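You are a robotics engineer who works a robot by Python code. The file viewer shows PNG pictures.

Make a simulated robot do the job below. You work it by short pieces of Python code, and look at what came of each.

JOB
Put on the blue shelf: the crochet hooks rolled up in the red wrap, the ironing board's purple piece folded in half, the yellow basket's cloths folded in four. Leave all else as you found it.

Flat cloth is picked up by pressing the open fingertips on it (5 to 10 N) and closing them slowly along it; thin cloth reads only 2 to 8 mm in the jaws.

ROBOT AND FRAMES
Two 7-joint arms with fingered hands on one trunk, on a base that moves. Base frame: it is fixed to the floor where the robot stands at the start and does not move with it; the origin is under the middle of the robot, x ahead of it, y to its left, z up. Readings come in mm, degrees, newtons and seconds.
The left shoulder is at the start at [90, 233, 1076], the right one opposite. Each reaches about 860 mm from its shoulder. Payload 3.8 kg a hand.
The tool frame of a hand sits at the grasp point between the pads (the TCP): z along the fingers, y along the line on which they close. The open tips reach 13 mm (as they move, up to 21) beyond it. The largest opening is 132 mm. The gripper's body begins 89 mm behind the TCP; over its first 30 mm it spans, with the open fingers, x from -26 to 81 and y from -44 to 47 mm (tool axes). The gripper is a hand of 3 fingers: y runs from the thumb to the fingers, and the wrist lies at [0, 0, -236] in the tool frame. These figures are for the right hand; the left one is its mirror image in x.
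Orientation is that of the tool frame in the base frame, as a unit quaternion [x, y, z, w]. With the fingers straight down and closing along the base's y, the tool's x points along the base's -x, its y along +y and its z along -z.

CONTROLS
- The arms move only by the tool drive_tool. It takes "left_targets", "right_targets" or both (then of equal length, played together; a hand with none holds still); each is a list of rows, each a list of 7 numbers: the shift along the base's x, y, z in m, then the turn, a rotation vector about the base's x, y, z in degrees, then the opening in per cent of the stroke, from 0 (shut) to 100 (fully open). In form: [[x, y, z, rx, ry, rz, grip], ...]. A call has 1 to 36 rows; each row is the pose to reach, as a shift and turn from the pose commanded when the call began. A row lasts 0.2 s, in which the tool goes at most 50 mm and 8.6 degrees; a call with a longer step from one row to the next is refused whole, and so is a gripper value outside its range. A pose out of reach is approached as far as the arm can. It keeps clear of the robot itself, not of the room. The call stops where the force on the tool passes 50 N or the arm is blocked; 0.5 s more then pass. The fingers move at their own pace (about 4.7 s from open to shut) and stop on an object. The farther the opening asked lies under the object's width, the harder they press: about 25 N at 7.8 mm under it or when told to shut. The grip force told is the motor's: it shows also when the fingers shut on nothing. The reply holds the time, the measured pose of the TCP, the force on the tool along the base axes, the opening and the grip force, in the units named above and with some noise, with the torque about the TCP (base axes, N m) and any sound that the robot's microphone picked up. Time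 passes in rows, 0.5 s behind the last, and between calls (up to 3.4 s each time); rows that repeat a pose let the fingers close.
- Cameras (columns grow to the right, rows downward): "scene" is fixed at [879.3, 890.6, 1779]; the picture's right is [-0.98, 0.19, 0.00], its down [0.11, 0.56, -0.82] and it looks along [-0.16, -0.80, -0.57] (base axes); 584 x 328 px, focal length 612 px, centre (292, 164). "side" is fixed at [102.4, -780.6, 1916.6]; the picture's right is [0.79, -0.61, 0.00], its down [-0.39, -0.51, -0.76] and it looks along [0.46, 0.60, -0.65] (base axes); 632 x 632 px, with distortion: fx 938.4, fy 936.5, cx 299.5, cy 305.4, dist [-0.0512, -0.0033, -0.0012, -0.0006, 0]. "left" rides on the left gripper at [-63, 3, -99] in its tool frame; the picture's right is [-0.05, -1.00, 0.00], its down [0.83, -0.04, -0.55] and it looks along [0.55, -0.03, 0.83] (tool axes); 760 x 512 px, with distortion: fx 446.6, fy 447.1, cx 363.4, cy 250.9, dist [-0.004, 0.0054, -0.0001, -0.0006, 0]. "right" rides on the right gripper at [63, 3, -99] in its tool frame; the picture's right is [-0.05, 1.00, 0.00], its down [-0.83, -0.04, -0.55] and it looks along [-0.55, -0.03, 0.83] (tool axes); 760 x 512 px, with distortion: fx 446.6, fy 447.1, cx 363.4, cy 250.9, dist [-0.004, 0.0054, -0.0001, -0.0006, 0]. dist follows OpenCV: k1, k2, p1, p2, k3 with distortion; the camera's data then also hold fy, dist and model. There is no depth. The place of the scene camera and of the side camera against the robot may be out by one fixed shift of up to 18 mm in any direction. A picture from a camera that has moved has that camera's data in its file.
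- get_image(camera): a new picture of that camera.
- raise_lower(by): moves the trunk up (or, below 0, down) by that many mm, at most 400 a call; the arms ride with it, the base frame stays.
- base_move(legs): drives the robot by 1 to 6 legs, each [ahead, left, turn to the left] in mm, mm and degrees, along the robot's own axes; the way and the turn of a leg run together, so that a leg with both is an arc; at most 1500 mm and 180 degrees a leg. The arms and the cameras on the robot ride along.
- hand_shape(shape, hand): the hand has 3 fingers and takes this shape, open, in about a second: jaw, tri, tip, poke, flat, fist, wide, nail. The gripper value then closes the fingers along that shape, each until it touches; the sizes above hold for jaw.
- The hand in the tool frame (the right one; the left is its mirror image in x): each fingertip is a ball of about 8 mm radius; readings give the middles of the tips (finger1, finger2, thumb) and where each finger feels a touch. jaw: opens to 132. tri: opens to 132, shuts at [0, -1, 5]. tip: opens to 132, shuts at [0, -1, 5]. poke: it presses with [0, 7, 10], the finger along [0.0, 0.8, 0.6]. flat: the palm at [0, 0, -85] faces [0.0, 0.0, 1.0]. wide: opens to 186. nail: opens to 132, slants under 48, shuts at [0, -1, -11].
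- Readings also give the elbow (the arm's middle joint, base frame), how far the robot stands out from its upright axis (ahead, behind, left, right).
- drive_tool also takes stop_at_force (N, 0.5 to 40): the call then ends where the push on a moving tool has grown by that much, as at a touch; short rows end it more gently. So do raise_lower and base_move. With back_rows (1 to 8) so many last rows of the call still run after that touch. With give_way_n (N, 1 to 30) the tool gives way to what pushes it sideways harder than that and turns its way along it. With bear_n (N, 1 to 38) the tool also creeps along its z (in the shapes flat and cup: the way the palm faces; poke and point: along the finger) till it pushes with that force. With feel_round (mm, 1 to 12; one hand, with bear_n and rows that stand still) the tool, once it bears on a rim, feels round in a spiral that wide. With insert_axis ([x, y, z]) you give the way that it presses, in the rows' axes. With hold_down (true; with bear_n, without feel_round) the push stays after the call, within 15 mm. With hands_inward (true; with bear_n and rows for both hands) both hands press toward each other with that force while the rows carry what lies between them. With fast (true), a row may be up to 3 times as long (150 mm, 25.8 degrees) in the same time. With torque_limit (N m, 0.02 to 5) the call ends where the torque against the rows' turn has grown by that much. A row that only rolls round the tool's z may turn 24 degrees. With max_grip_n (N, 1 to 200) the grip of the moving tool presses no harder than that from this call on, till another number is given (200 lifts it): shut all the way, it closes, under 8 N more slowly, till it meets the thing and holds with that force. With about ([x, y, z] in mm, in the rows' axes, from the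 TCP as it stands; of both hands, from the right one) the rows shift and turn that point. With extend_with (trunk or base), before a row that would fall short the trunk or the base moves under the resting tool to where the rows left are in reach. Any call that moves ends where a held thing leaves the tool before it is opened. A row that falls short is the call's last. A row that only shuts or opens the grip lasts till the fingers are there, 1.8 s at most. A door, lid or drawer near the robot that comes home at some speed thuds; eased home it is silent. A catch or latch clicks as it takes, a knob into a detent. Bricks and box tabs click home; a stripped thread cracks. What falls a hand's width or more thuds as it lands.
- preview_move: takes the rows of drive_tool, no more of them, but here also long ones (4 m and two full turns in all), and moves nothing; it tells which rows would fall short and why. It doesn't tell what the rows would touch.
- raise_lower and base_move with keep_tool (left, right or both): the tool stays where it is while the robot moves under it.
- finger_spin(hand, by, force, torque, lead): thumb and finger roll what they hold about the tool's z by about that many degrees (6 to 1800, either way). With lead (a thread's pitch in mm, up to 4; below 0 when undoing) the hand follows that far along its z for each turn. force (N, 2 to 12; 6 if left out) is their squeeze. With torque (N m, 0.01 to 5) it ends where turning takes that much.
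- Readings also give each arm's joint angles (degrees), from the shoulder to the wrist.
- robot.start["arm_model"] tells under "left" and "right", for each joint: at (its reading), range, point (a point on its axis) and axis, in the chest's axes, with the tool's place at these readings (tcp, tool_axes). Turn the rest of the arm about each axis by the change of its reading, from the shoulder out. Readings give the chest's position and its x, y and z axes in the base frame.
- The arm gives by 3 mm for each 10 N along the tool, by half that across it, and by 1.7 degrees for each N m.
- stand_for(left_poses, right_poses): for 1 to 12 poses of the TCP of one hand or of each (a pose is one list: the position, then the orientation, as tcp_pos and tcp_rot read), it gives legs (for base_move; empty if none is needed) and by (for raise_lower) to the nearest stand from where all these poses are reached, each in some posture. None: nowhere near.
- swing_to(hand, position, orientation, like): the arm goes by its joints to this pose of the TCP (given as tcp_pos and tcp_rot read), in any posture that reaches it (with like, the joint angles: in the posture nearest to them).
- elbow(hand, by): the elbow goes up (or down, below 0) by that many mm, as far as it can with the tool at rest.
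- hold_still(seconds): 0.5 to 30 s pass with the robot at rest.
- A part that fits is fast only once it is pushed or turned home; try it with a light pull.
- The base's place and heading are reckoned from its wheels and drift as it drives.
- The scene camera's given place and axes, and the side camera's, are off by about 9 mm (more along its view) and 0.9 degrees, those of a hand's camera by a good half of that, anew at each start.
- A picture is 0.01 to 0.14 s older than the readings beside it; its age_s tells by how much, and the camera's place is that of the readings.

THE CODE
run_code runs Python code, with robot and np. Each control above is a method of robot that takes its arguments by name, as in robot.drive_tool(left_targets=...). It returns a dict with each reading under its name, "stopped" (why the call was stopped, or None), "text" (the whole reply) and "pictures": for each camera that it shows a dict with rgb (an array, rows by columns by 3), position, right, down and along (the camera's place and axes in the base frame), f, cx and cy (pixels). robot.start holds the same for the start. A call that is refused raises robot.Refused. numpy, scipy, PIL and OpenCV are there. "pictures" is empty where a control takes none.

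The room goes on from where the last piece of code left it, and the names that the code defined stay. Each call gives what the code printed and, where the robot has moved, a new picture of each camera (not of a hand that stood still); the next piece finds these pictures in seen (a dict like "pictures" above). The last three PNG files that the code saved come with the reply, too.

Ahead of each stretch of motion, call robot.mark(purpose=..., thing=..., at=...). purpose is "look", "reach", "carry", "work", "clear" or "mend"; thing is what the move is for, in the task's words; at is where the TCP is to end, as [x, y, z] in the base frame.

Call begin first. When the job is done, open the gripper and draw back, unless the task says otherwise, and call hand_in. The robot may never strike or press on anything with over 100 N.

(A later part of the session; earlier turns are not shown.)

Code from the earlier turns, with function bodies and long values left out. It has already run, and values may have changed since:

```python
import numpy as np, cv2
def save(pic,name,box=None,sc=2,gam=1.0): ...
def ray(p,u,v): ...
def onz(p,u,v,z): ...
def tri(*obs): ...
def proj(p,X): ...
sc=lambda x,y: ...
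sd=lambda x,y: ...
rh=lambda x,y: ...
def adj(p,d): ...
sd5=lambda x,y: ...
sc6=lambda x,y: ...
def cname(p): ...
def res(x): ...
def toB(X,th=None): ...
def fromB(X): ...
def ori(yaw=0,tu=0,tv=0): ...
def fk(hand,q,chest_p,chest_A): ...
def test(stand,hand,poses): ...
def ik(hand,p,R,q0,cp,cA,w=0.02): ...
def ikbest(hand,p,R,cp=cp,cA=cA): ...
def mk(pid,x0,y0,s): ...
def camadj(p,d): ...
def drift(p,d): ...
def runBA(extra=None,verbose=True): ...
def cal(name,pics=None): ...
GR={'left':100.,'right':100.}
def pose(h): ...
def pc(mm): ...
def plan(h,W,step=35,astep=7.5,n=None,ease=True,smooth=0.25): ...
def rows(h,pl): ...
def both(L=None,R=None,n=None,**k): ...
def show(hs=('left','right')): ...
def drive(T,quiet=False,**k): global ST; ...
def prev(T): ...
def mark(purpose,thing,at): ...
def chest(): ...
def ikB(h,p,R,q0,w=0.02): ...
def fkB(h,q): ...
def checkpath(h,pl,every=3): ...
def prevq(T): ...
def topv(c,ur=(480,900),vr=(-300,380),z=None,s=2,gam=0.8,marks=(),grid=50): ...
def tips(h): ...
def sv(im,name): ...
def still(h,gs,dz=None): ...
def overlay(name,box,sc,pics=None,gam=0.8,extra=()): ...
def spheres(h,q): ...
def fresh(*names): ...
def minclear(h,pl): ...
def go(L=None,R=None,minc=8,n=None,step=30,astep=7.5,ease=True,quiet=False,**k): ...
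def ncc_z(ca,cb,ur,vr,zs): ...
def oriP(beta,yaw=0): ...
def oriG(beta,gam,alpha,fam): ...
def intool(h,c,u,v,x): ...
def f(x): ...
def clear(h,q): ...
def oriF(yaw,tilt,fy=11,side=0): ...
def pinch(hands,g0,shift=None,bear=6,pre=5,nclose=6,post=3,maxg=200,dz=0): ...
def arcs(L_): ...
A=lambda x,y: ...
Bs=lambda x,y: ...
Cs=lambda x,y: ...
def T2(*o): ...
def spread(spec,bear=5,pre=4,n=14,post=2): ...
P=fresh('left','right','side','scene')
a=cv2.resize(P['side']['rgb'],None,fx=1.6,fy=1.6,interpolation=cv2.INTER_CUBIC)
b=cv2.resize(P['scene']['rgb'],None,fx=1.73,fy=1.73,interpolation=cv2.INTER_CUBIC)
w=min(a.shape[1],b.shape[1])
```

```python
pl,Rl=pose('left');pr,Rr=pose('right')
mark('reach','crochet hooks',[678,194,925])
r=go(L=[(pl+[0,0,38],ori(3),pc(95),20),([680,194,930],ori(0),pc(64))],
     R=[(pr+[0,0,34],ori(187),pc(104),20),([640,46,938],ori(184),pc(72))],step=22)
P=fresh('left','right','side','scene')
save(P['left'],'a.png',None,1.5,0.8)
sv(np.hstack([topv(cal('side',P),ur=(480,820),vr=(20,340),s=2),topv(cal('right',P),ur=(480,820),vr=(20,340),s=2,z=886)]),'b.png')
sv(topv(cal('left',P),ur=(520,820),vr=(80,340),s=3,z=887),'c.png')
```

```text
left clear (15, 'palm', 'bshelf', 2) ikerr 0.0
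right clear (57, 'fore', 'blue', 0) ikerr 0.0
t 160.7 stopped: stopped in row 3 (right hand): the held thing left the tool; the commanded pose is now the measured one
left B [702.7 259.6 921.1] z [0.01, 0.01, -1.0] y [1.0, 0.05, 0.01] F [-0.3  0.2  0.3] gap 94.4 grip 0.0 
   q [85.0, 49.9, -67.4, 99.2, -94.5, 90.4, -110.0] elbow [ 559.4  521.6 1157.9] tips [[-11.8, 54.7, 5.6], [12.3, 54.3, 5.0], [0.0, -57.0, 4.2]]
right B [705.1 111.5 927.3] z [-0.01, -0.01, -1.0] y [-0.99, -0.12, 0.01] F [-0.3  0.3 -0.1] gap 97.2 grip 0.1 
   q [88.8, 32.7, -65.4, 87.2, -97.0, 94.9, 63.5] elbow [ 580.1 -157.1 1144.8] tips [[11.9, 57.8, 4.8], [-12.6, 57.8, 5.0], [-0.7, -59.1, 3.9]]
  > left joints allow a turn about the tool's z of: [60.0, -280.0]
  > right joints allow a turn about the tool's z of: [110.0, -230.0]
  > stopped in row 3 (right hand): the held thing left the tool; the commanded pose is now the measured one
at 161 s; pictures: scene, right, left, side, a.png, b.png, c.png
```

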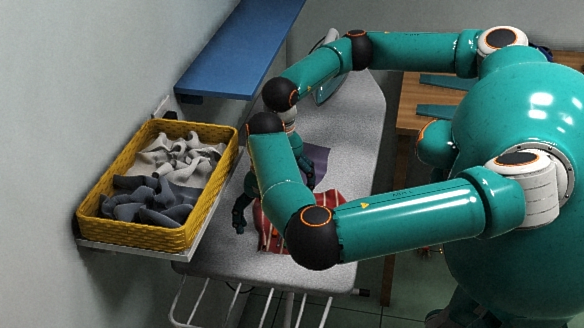

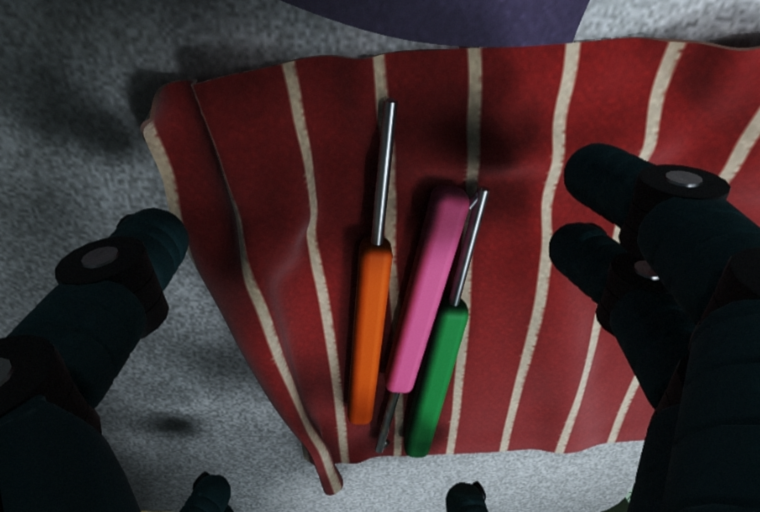

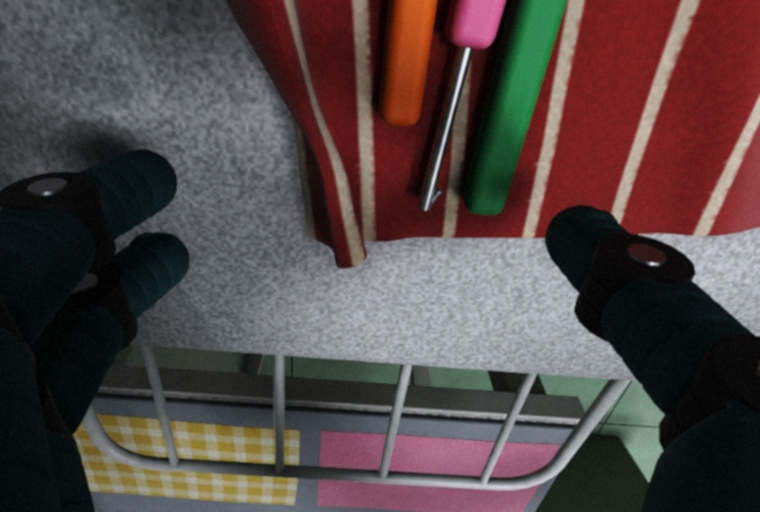

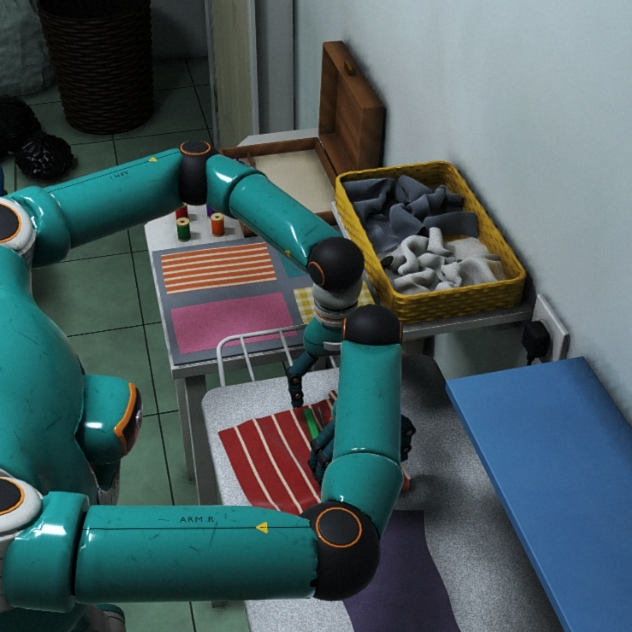

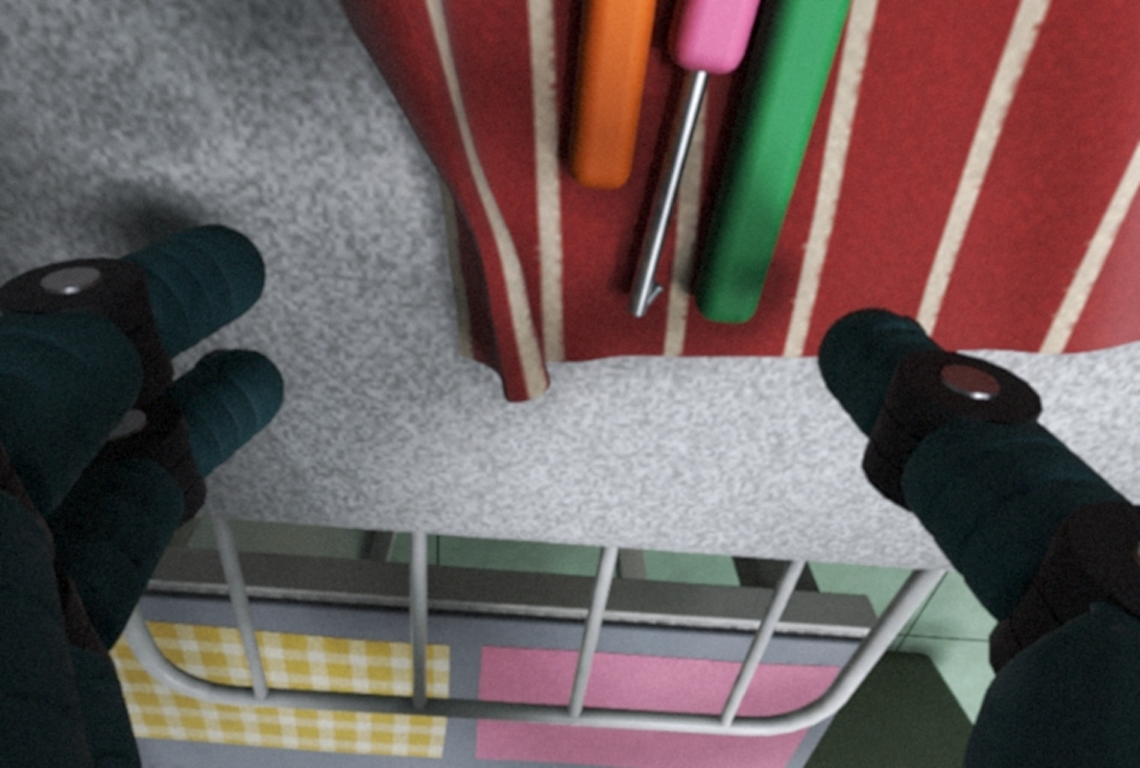

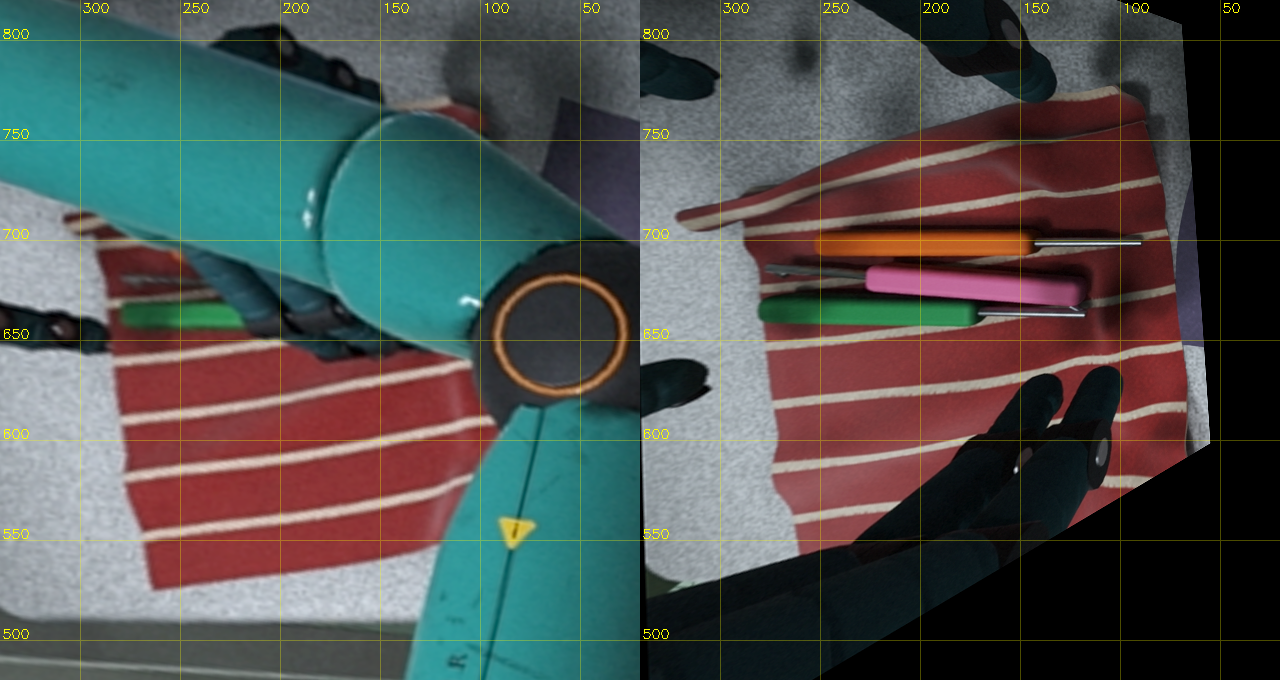

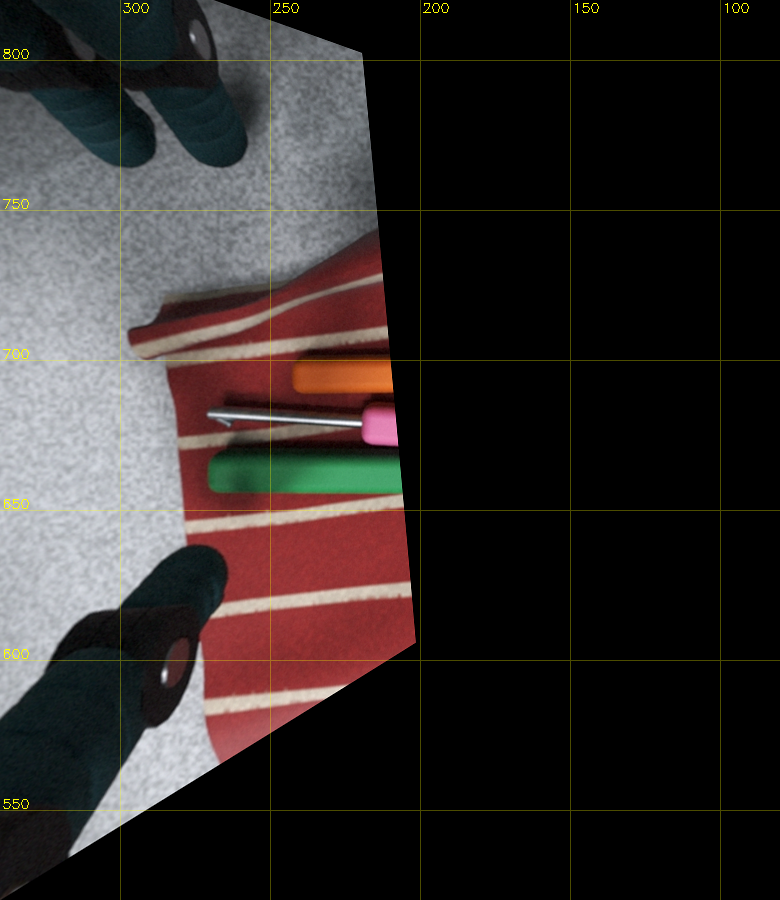

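```python
GR['left']=pc(94);GR['right']=pc(97)
r=go(L=[([680,194,926],ori(0),pc(64))],
     R=[([640,46,938],ori(184),pc(72))],step=20)
P=fresh('left','right','side','scene')
sv(np.hstack([topv(cal('left',P),ur=(480,820),vr=(20,340),s=2,z=879),topv(cal('right',P),ur=(480,820),vr=(20,340),s=2,z=886)]),'b.png')
sv(topv(cal('left',P),ur=(600,760),vr=(100,300),s=4,z=888,grid=20,marks=tips('left')),'c.png')
```

```text
left clear (19, 'palm', 'bshelf', 0) ikerr 0.0
right clear (61, 'hand', 'blue', 0) ikerr 0.0
t 162.6 stopped: None
left B [679.9 193.9 926.1] z [0.0, 0.01, -1.0] y [1.0, 0.0, 0.0] F [-0.1  0.2  0.2] gap 62.8 grip 0.1 
   q [88.2, 41.3, -68.3, 98.9, -94.7, 91.8, -104.0] elbow [ 579.   474.8 1156.8] tips [[-12.3, 38.2, 5.0], [11.1, 38.4, 5.3], [0.4, -40.3, 4.8]]
right B [639.9  45.8 938.3] z [-0.0, -0.0, -1.0] y [-1.0, -0.07, 0.0] F [-0.3  0.9  0.3] gap 71.2 grip 7.3 
   q [83.3, 47.1, -62.4, 110.6, -94.7, 95.9, 74.6] elbow [ 553.6 -238.5 1146. ] tips [[12.2, 42.5, 4.2], [-11.5, 43.7, 4.9], [-0.5, -44.8, 4.1]]
  > left joints allow a turn about the tool's z of: [60.0, -280.0]
  > right joints allow a turn about the tool's z of: [100.0, -240.0]
at 163 s; pictures: scene, right, left, side, b.png, c.png
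```

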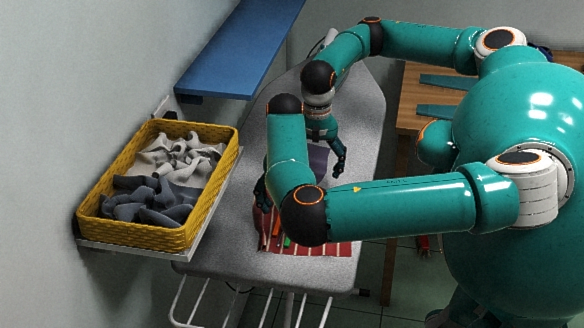

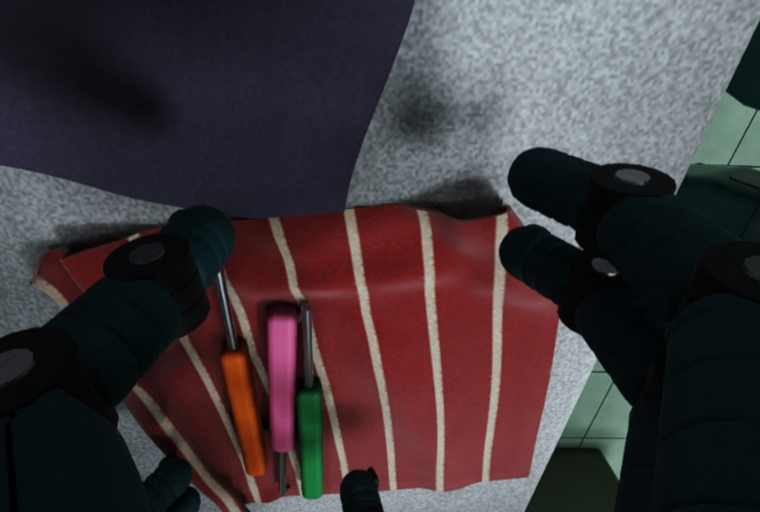

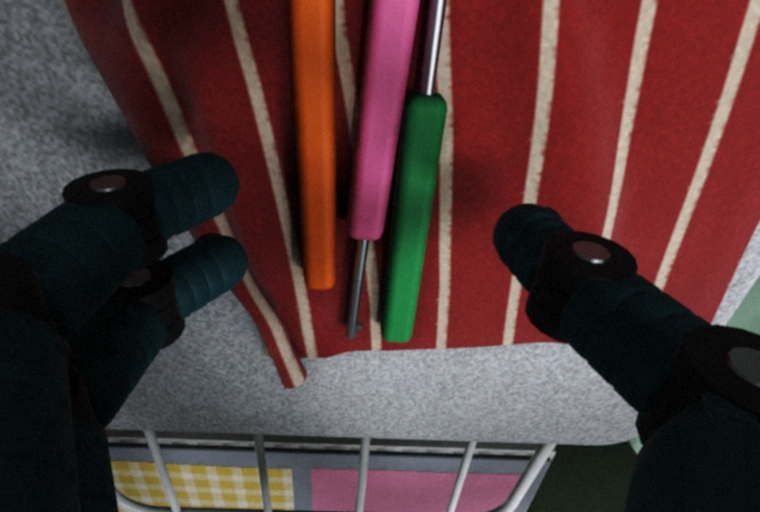

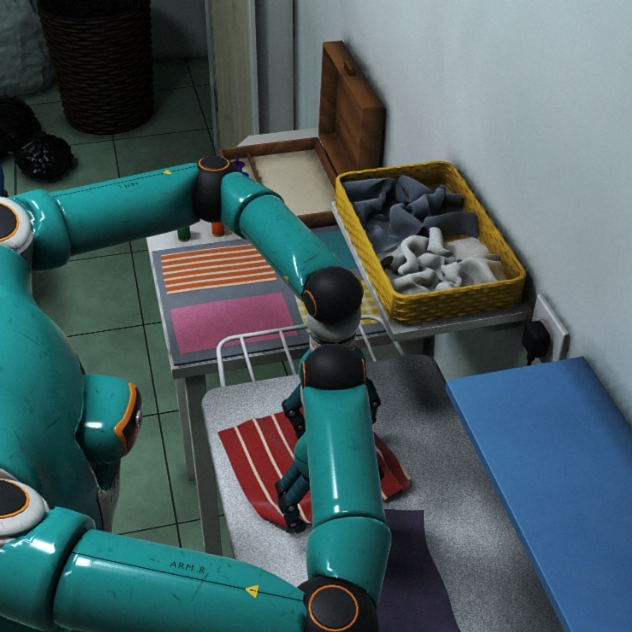

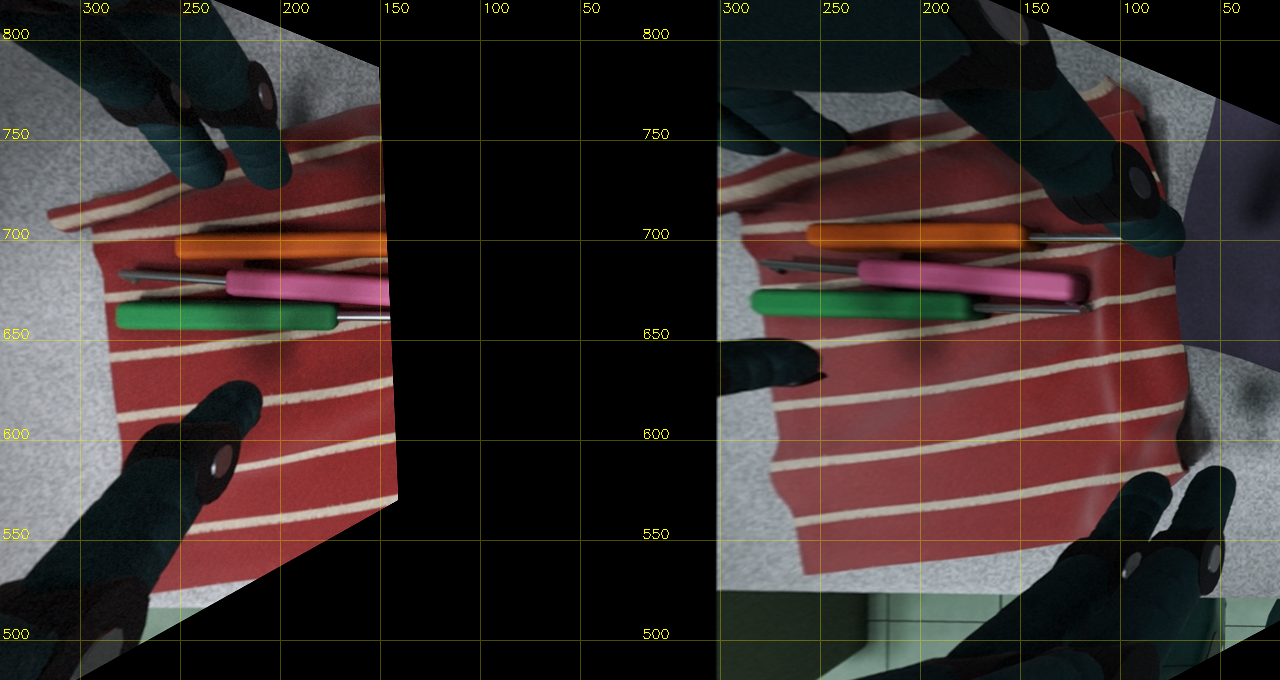

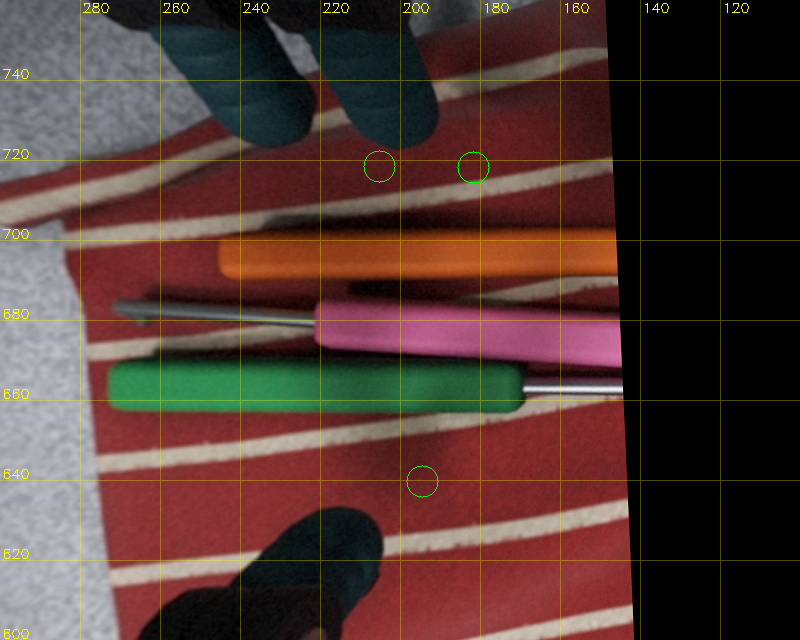

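```python
mark('reach','crochet hooks',[679.5,195,893])
r=go(L=[([679.5,195,892.8],ori(0),pc(55))],step=10,quiet=True)
show(['left'])
r=drive(still('left',[pc(46),pc(38),pc(30),pc(26),pc(26),pc(26)]),max_grip_n=7)
GR['left']=pc(26)
P=fresh('left','right')
save(P['left'],'a.png',None,1.5,0.8)
```

```text
t 164.1 stopped: None
left B [679.5 195.3 892.8] z [-0.01, -0.01, -1.0] y [1.0, 0.0, -0.01] F [-0.1  0.1  0.1] gap 54.7 grip 0.1 
   q [85.1, 40.7, -69.9, 98.3, -97.4, 88.8, -104.8] elbow [ 576.   476.7 1137.9] tips [[-11.8, 35.3, 4.9], [11.4, 34.9, 4.8], [-0.1, -37.3, 4.4]]
  > left joints allow a turn about the tool's z of: [60.0, -280.0]
t 176.1 stopped: None
left B [679.5 195.2 893. ] z [-0.01, -0.01, -1.0] y [1.0, 0.0, -0.01] F [-0.4  0.2  0.2] gap 34.9 grip 7.1 
   q [85.1, 40.7, -69.9, 98.3, -97.4, 88.8, -104.8] elbow [ 576.   476.7 1137.9] tips [[-12.0, 24.6, 5.1], [11.8, 26.2, 5.4], [0.1, -25.6, 3.8]]
  > left_mean force: [-0.19, 0.26, 0.1]
  > left_touch: [[-10.5, 19.6, 4.6], [12.3, 20.4, 4.4], [-0.2, -19.2, 3.7]]
  > right_mean force: [-0.01, 0.41, -0.03]
  > left joints allow a turn about the tool's z of: [60.0, -280.0]
at 176 s; pictures: scene, left, side, a.png
```

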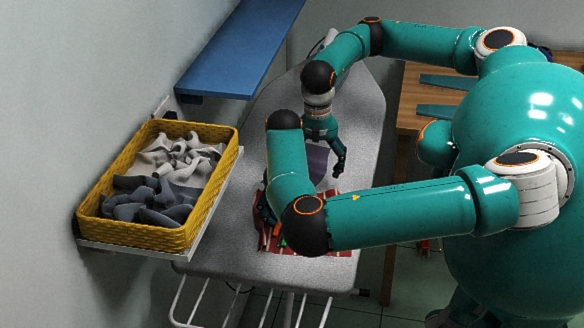

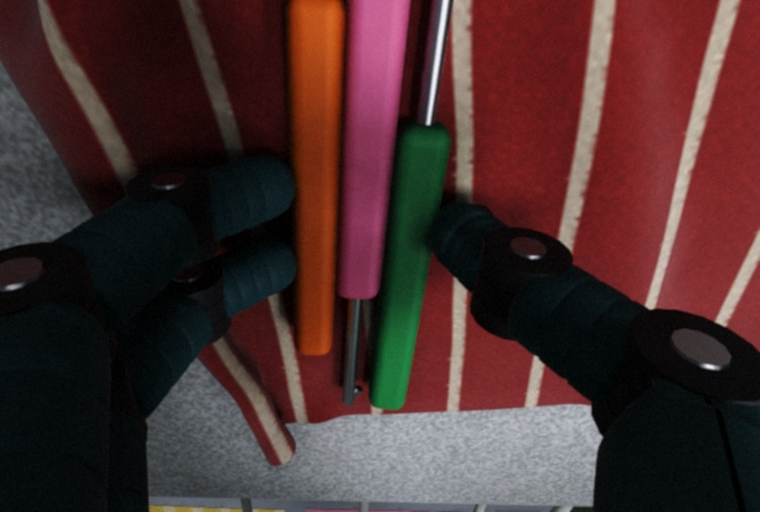

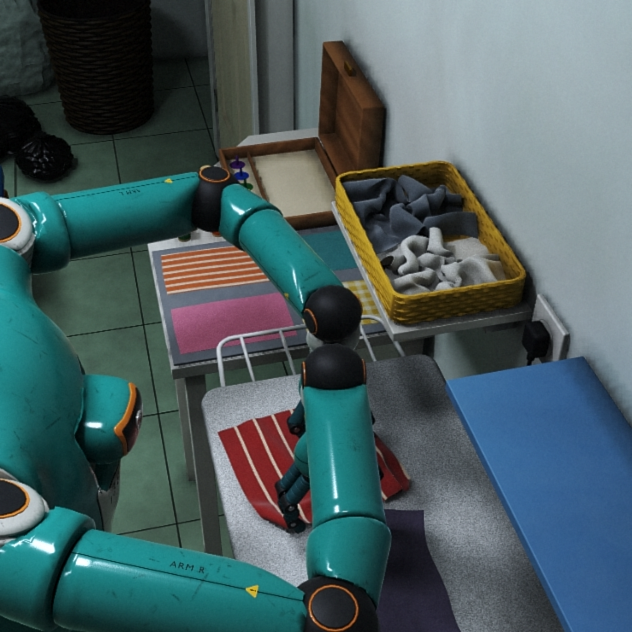

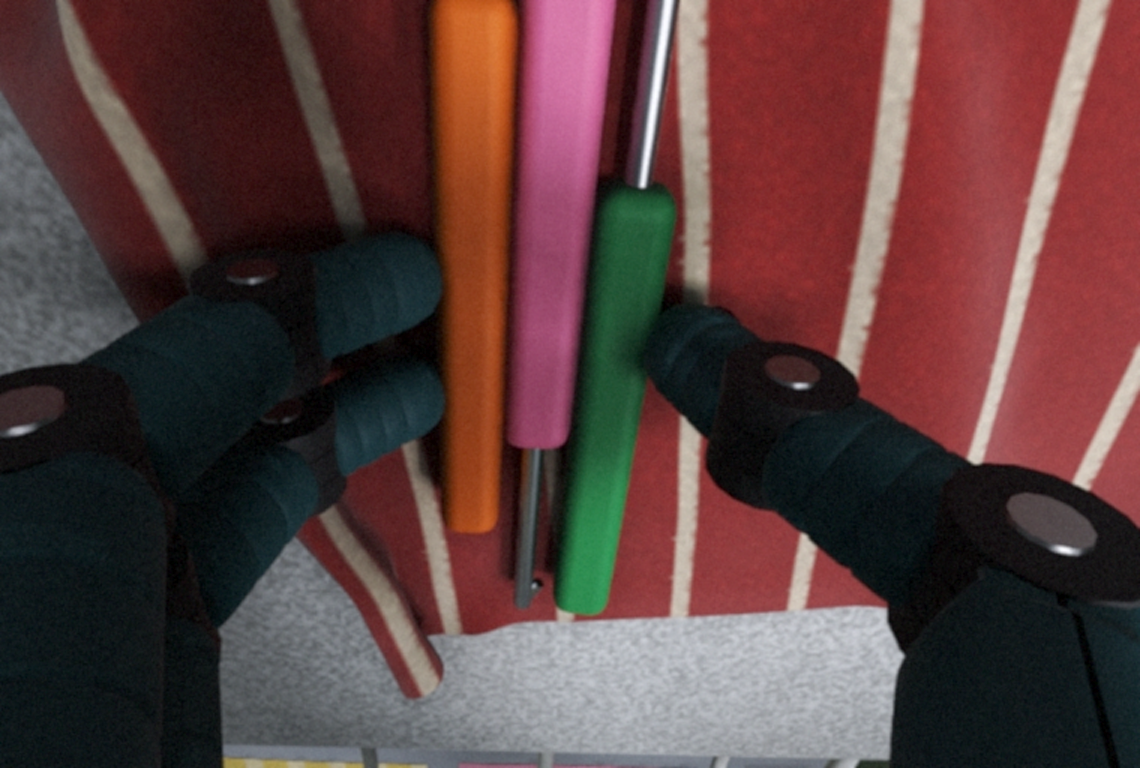

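```python
mark('carry','crochet hooks',[619,186,893])
r=go(L=[([675,194.5,905],ori(1),None,8),([624,187,905],ori(8.5),None,16),([619,186,893.3],ori(8.8),None,6)],step=14)
P=fresh('left','right')
sv(np.hstack([topv(cal('left',P),ur=(480,820),vr=(20,340),s=2,z=879),topv(cal('right',P),ur=(480,820),vr=(20,340),s=2,z=886)]),'b.png')
```

```text
left clear (47, 'fore', 'basket', 0) ikerr 0.0
t 178.9 stopped: None
left B [619.1 185.8 892.7] z [-0.0, 0.0, -1.0] y [0.99, 0.15, -0.0] F [-0.1  0.2  0.4] gap 26.5 grip 0.1 
   q [83.9, 41.2, -70.3, 110.8, -98.8, 90.2, -84.5] elbow [ 573.9  481.2 1133.1] tips [[-11.9, 20.8, 5.8], [11.8, 21.5, 5.1], [0.5, -22.3, 4.0]]
  > left joints allow a turn about the tool's z of: [80.0, -260.0]
at 179 s; pictures: scene, left, side, b.png
```

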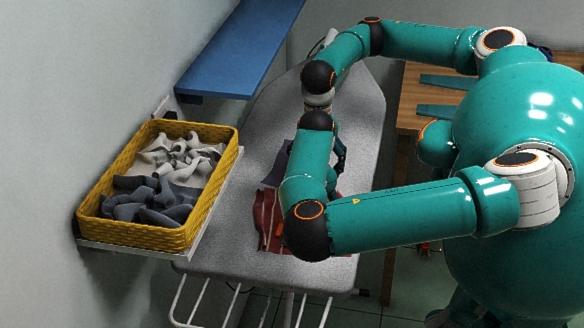

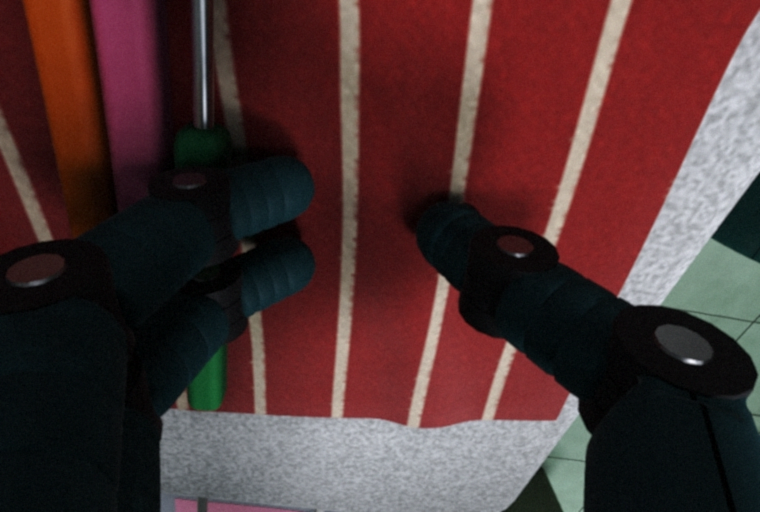

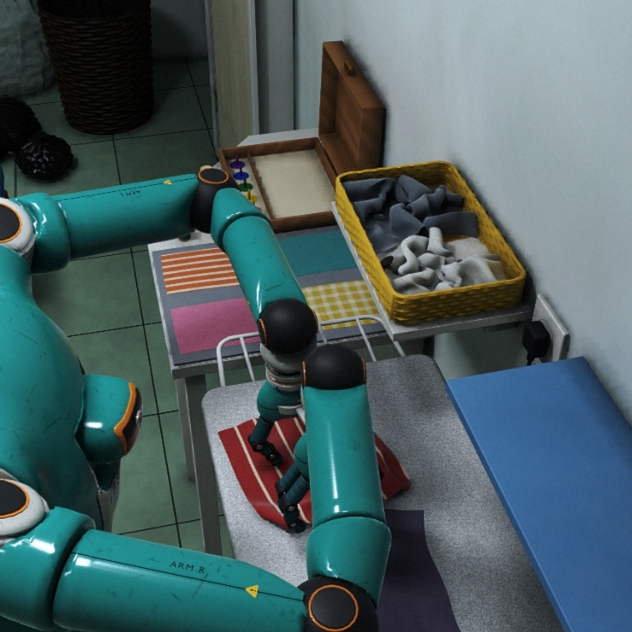

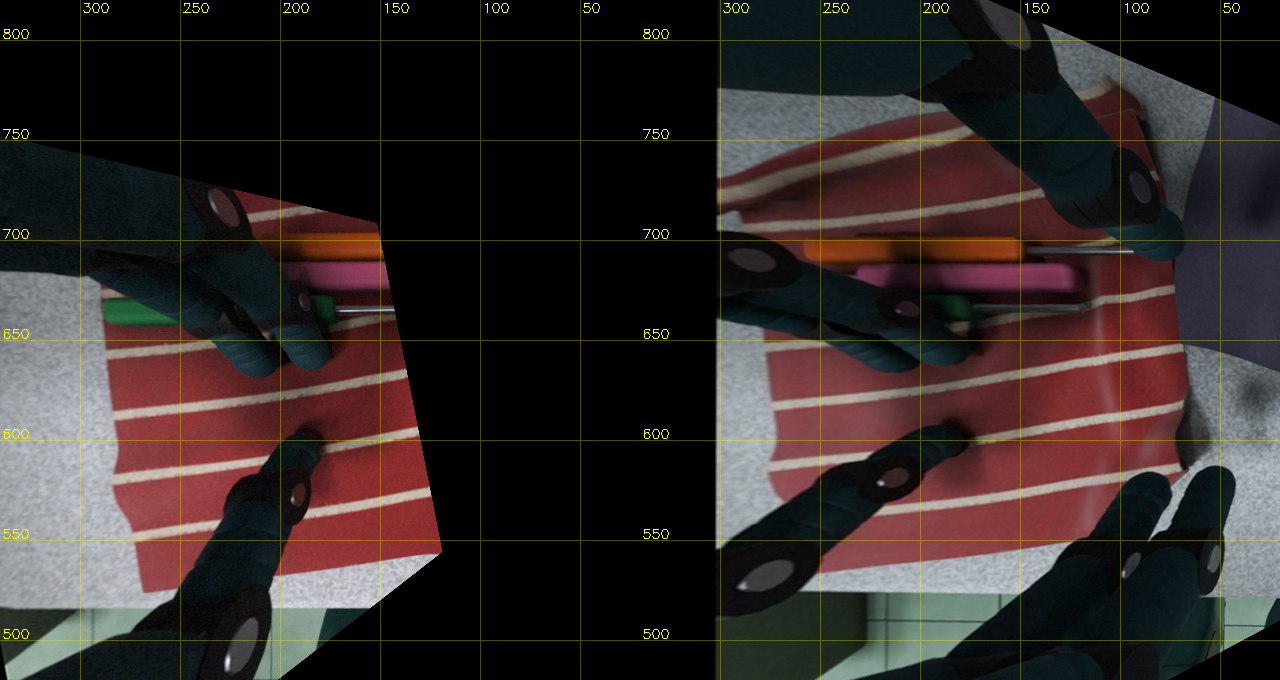

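```python
mark('mend','crochet hooks',[680.5,196,892])
r=go(L=[([624,187,913],ori(7),pc(34),10),([676,195,914],ori(0),pc(54),14),([680.5,196,892.2],ori(0),pc(54),8)],step=12,quiet=True)
r=drive(still('left',[pc(28)]),max_grip_n=8)
P=fresh('left','right')
save(P['left'],'a.png',None,1.5,0.8)
```

```text
t 186.5 stopped: None
left B [680.6 196.1 892.5] z [0.01, 0.0, -1.0] y [1.0, 0.0, 0.01] F [-0.8  0.2 -0.1] gap 34.3 grip 7.3 
   q [85.2, 40.7, -70.2, 98.5, -98.1, 88.9, -104.4] elbow [ 575.8  476.4 1139.2] tips [[-12.0, 24.2, 4.6], [11.9, 25.1, 5.0], [-0.4, -25.3, 3.7]]
  > left_mean force: [-0.34, 0.36, -0.09]
  > left_touch: [[-10.4, 18.4, 5.1], [12.0, 19.1, 4.9], [-0.8, -19.8, 4.1]]
  > right_mean force: [-0.07, 0.42, 0.01]
  > left joints allow a turn about the tool's z of: [60.0, -280.0]
at 187 s; pictures: scene, left, side, a.png
```

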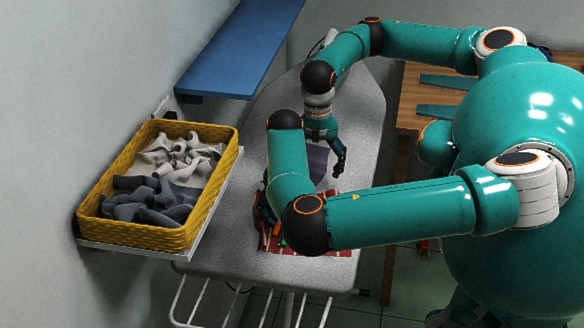

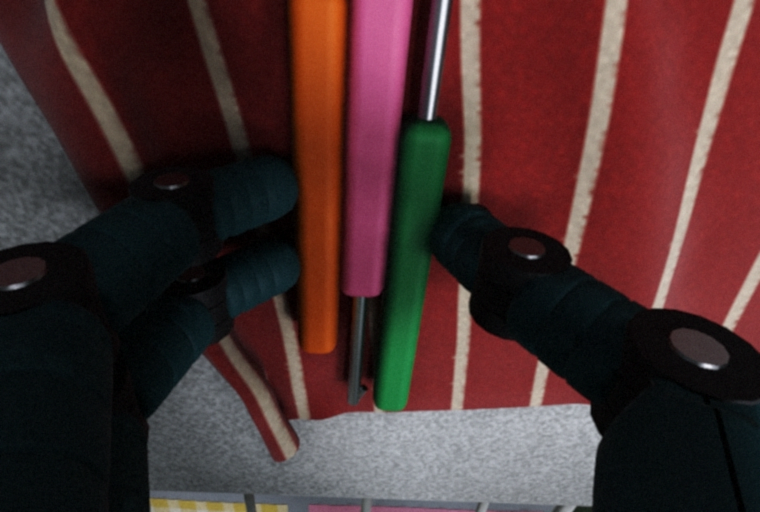

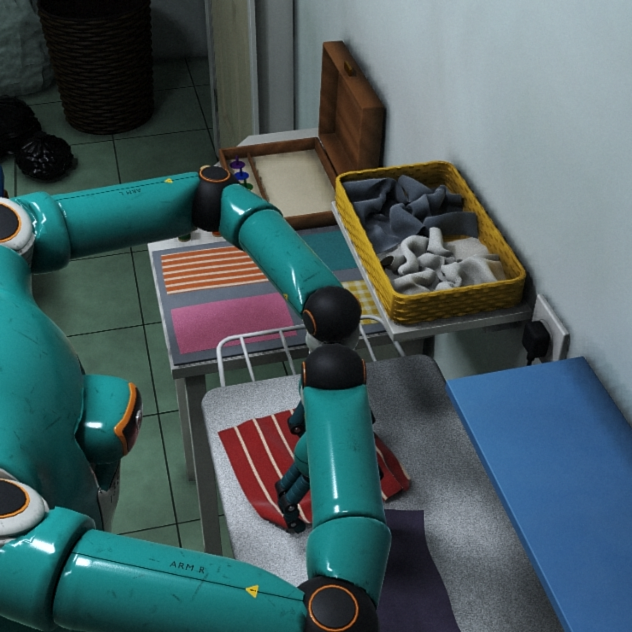

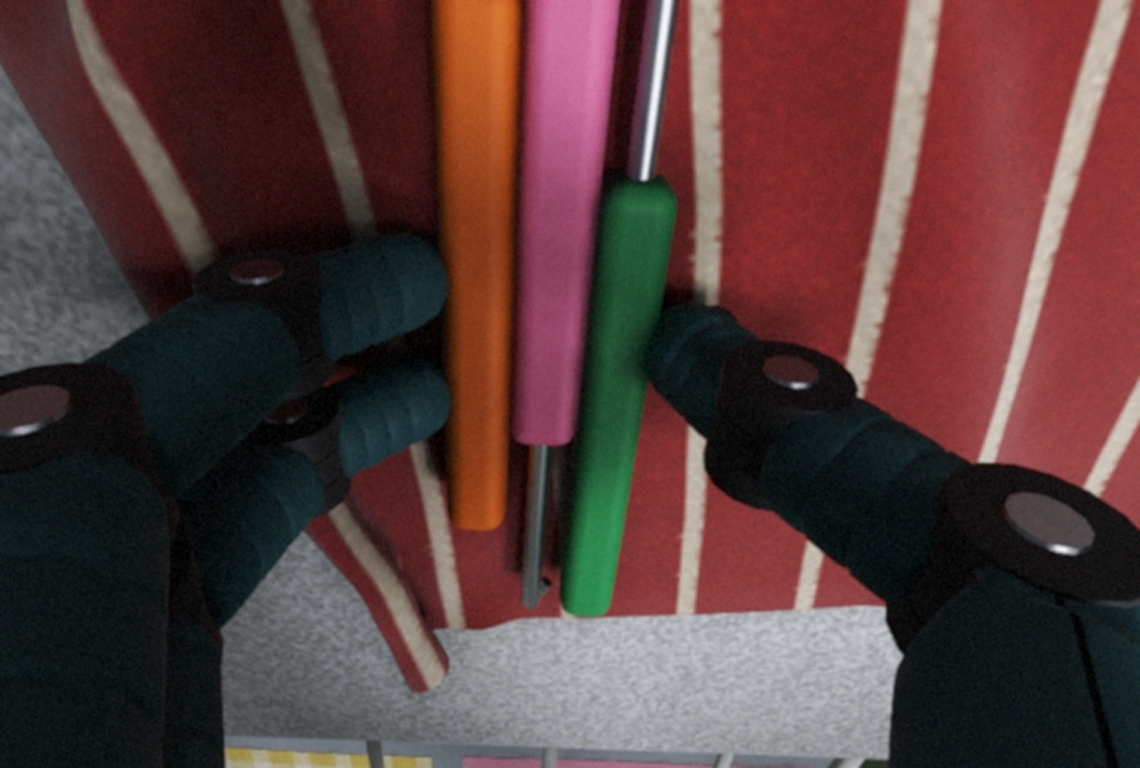

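```python
mark('carry','crochet hooks',[619,186,893])
r=go(L=[([653,191,892.8],ori(4),None)],step=6)
P=fresh('left','right')
sv(np.hstack([topv(cal('left',P),ur=(480,820),vr=(20,340),s=2,z=879),topv(cal('right',P),ur=(480,820),vr=(20,340),s=2,z=886)]),'b.png')
```

```text
left clear (50, 'hand', 'bshelf', 0) ikerr 0.0
t 188.7 stopped: None
left B [652.9 190.7 892.5] z [0.0, -0.01, -1.0] y [1.0, 0.07, 0.0] F [-0.3  0.1  0.1] gap 34.3 grip 8.0 
   q [84.4, 41.2, -70.0, 104.2, -98.3, 89.2, -95.7] elbow [ 574.4  480.3 1135.2] tips [[-12.0, 24.2, 4.6], [11.9, 25.1, 5.0], [-0.4, -25.3, 3.7]]
  > left_touch: [[-10.4, 17.4, 5.4], [11.4, 19.3, 4.9], [0.2, -19.6, 3.9]]
  > left joints allow a turn about the tool's z of: [70.0, -270.0]
at 189 s; pictures: scene, left, side, b.png
```

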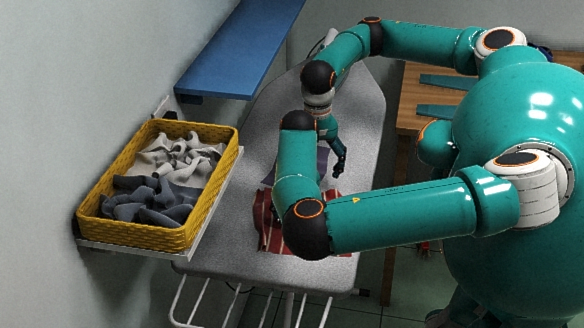

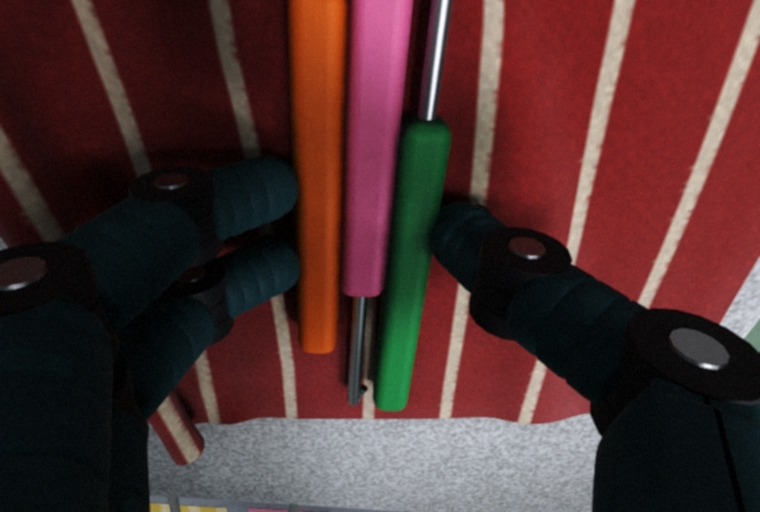

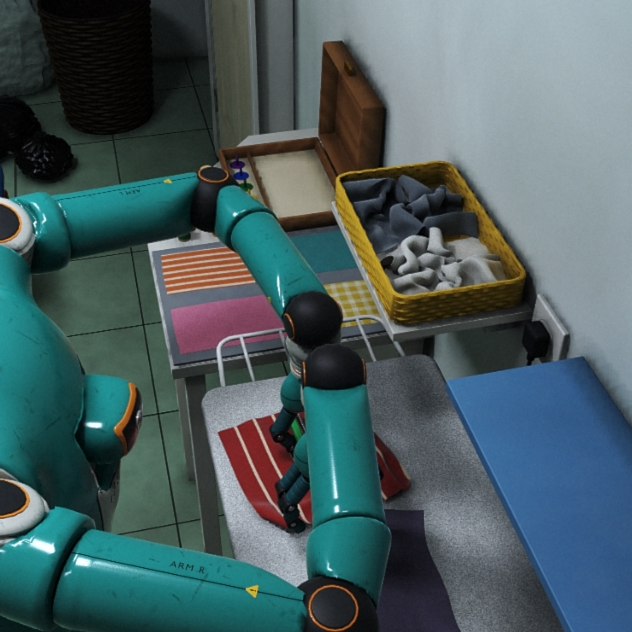

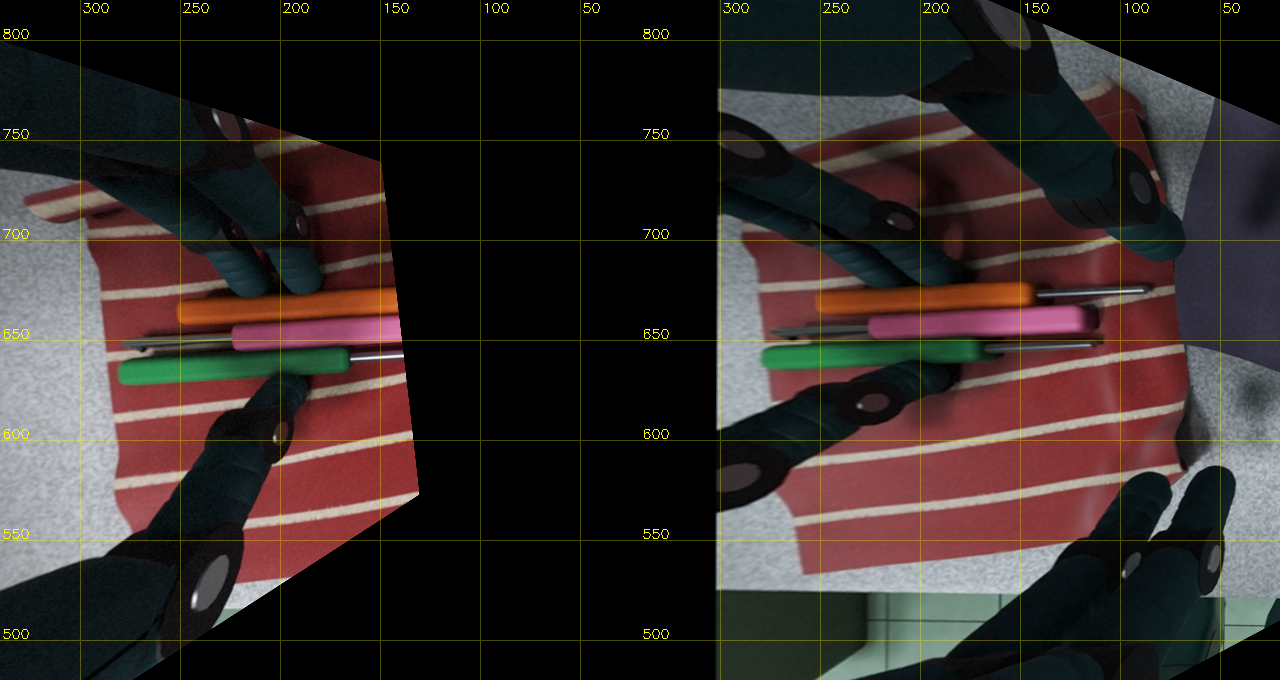

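```python
r=go(L=[([619,184,892.8],ori(9),None)],step=7)
P0=fresh('left','right')
mark('clear','crochet hooks',[619,184,915])
T=still('left',[pc(46),pc(52),pc(58),pc(62),pc(64)],dz=[0.1,1,8,17,23])
r=drive(T,max_grip_n=200)
P=fresh('left','right','side','scene')
sv(np.hstack([topv(cal('left',P),ur=(480,820),vr=(20,340),s=2,z=879),topv(cal('right',P),ur=(480,820),vr=(20,340),s=2,z=886)]),'b.png')
```

```text
left clear (77, 'fore', 'basket', 0) ikerr 0.0
t 192.7 stopped: None
left B [619.1 184.3 893.1] z [-0.0, 0.0, -1.0] y [0.99, 0.15, -0.0] F [-0.5  0.1  0.3] gap 32.8 grip 8.2 
   q [83.9, 40.9, -70.2, 110.7, -98.9, 90.4, -84.1] elbow [ 574.8  479.4 1132.1] tips [[-12.7, 24.8, 4.8], [11.9, 25.1, 5.0], [-0.4, -25.3, 3.7]]
  > left_touch: [[-11.0, 19.4, 4.7], [11.9, 19.3, 4.9], [0.2, -18.4, 4.3]]
  > left joints allow a turn about the tool's z of: [80.0, -260.0]
t 195.1 stopped: None
left B [618.9 184.  916.2] z [-0.0, 0.0, -1.0] y [0.99, 0.15, -0.0] F [-0.3 -0.   0.3] gap 63.3 grip 0.1 
   q [85.9, 41.6, -68.4, 111.2, -96.1, 92.1, -83.9] elbow [ 575.7  479.9 1145.1] tips [[-10.9, 40.4, 4.3], [11.8, 39.8, 5.6], [0.3, -39.9, 3.6]]
  > left joints allow a turn about the tool's z of: [80.0, -260.0]
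at 195 s; pictures: scene, left, side, b.png
```

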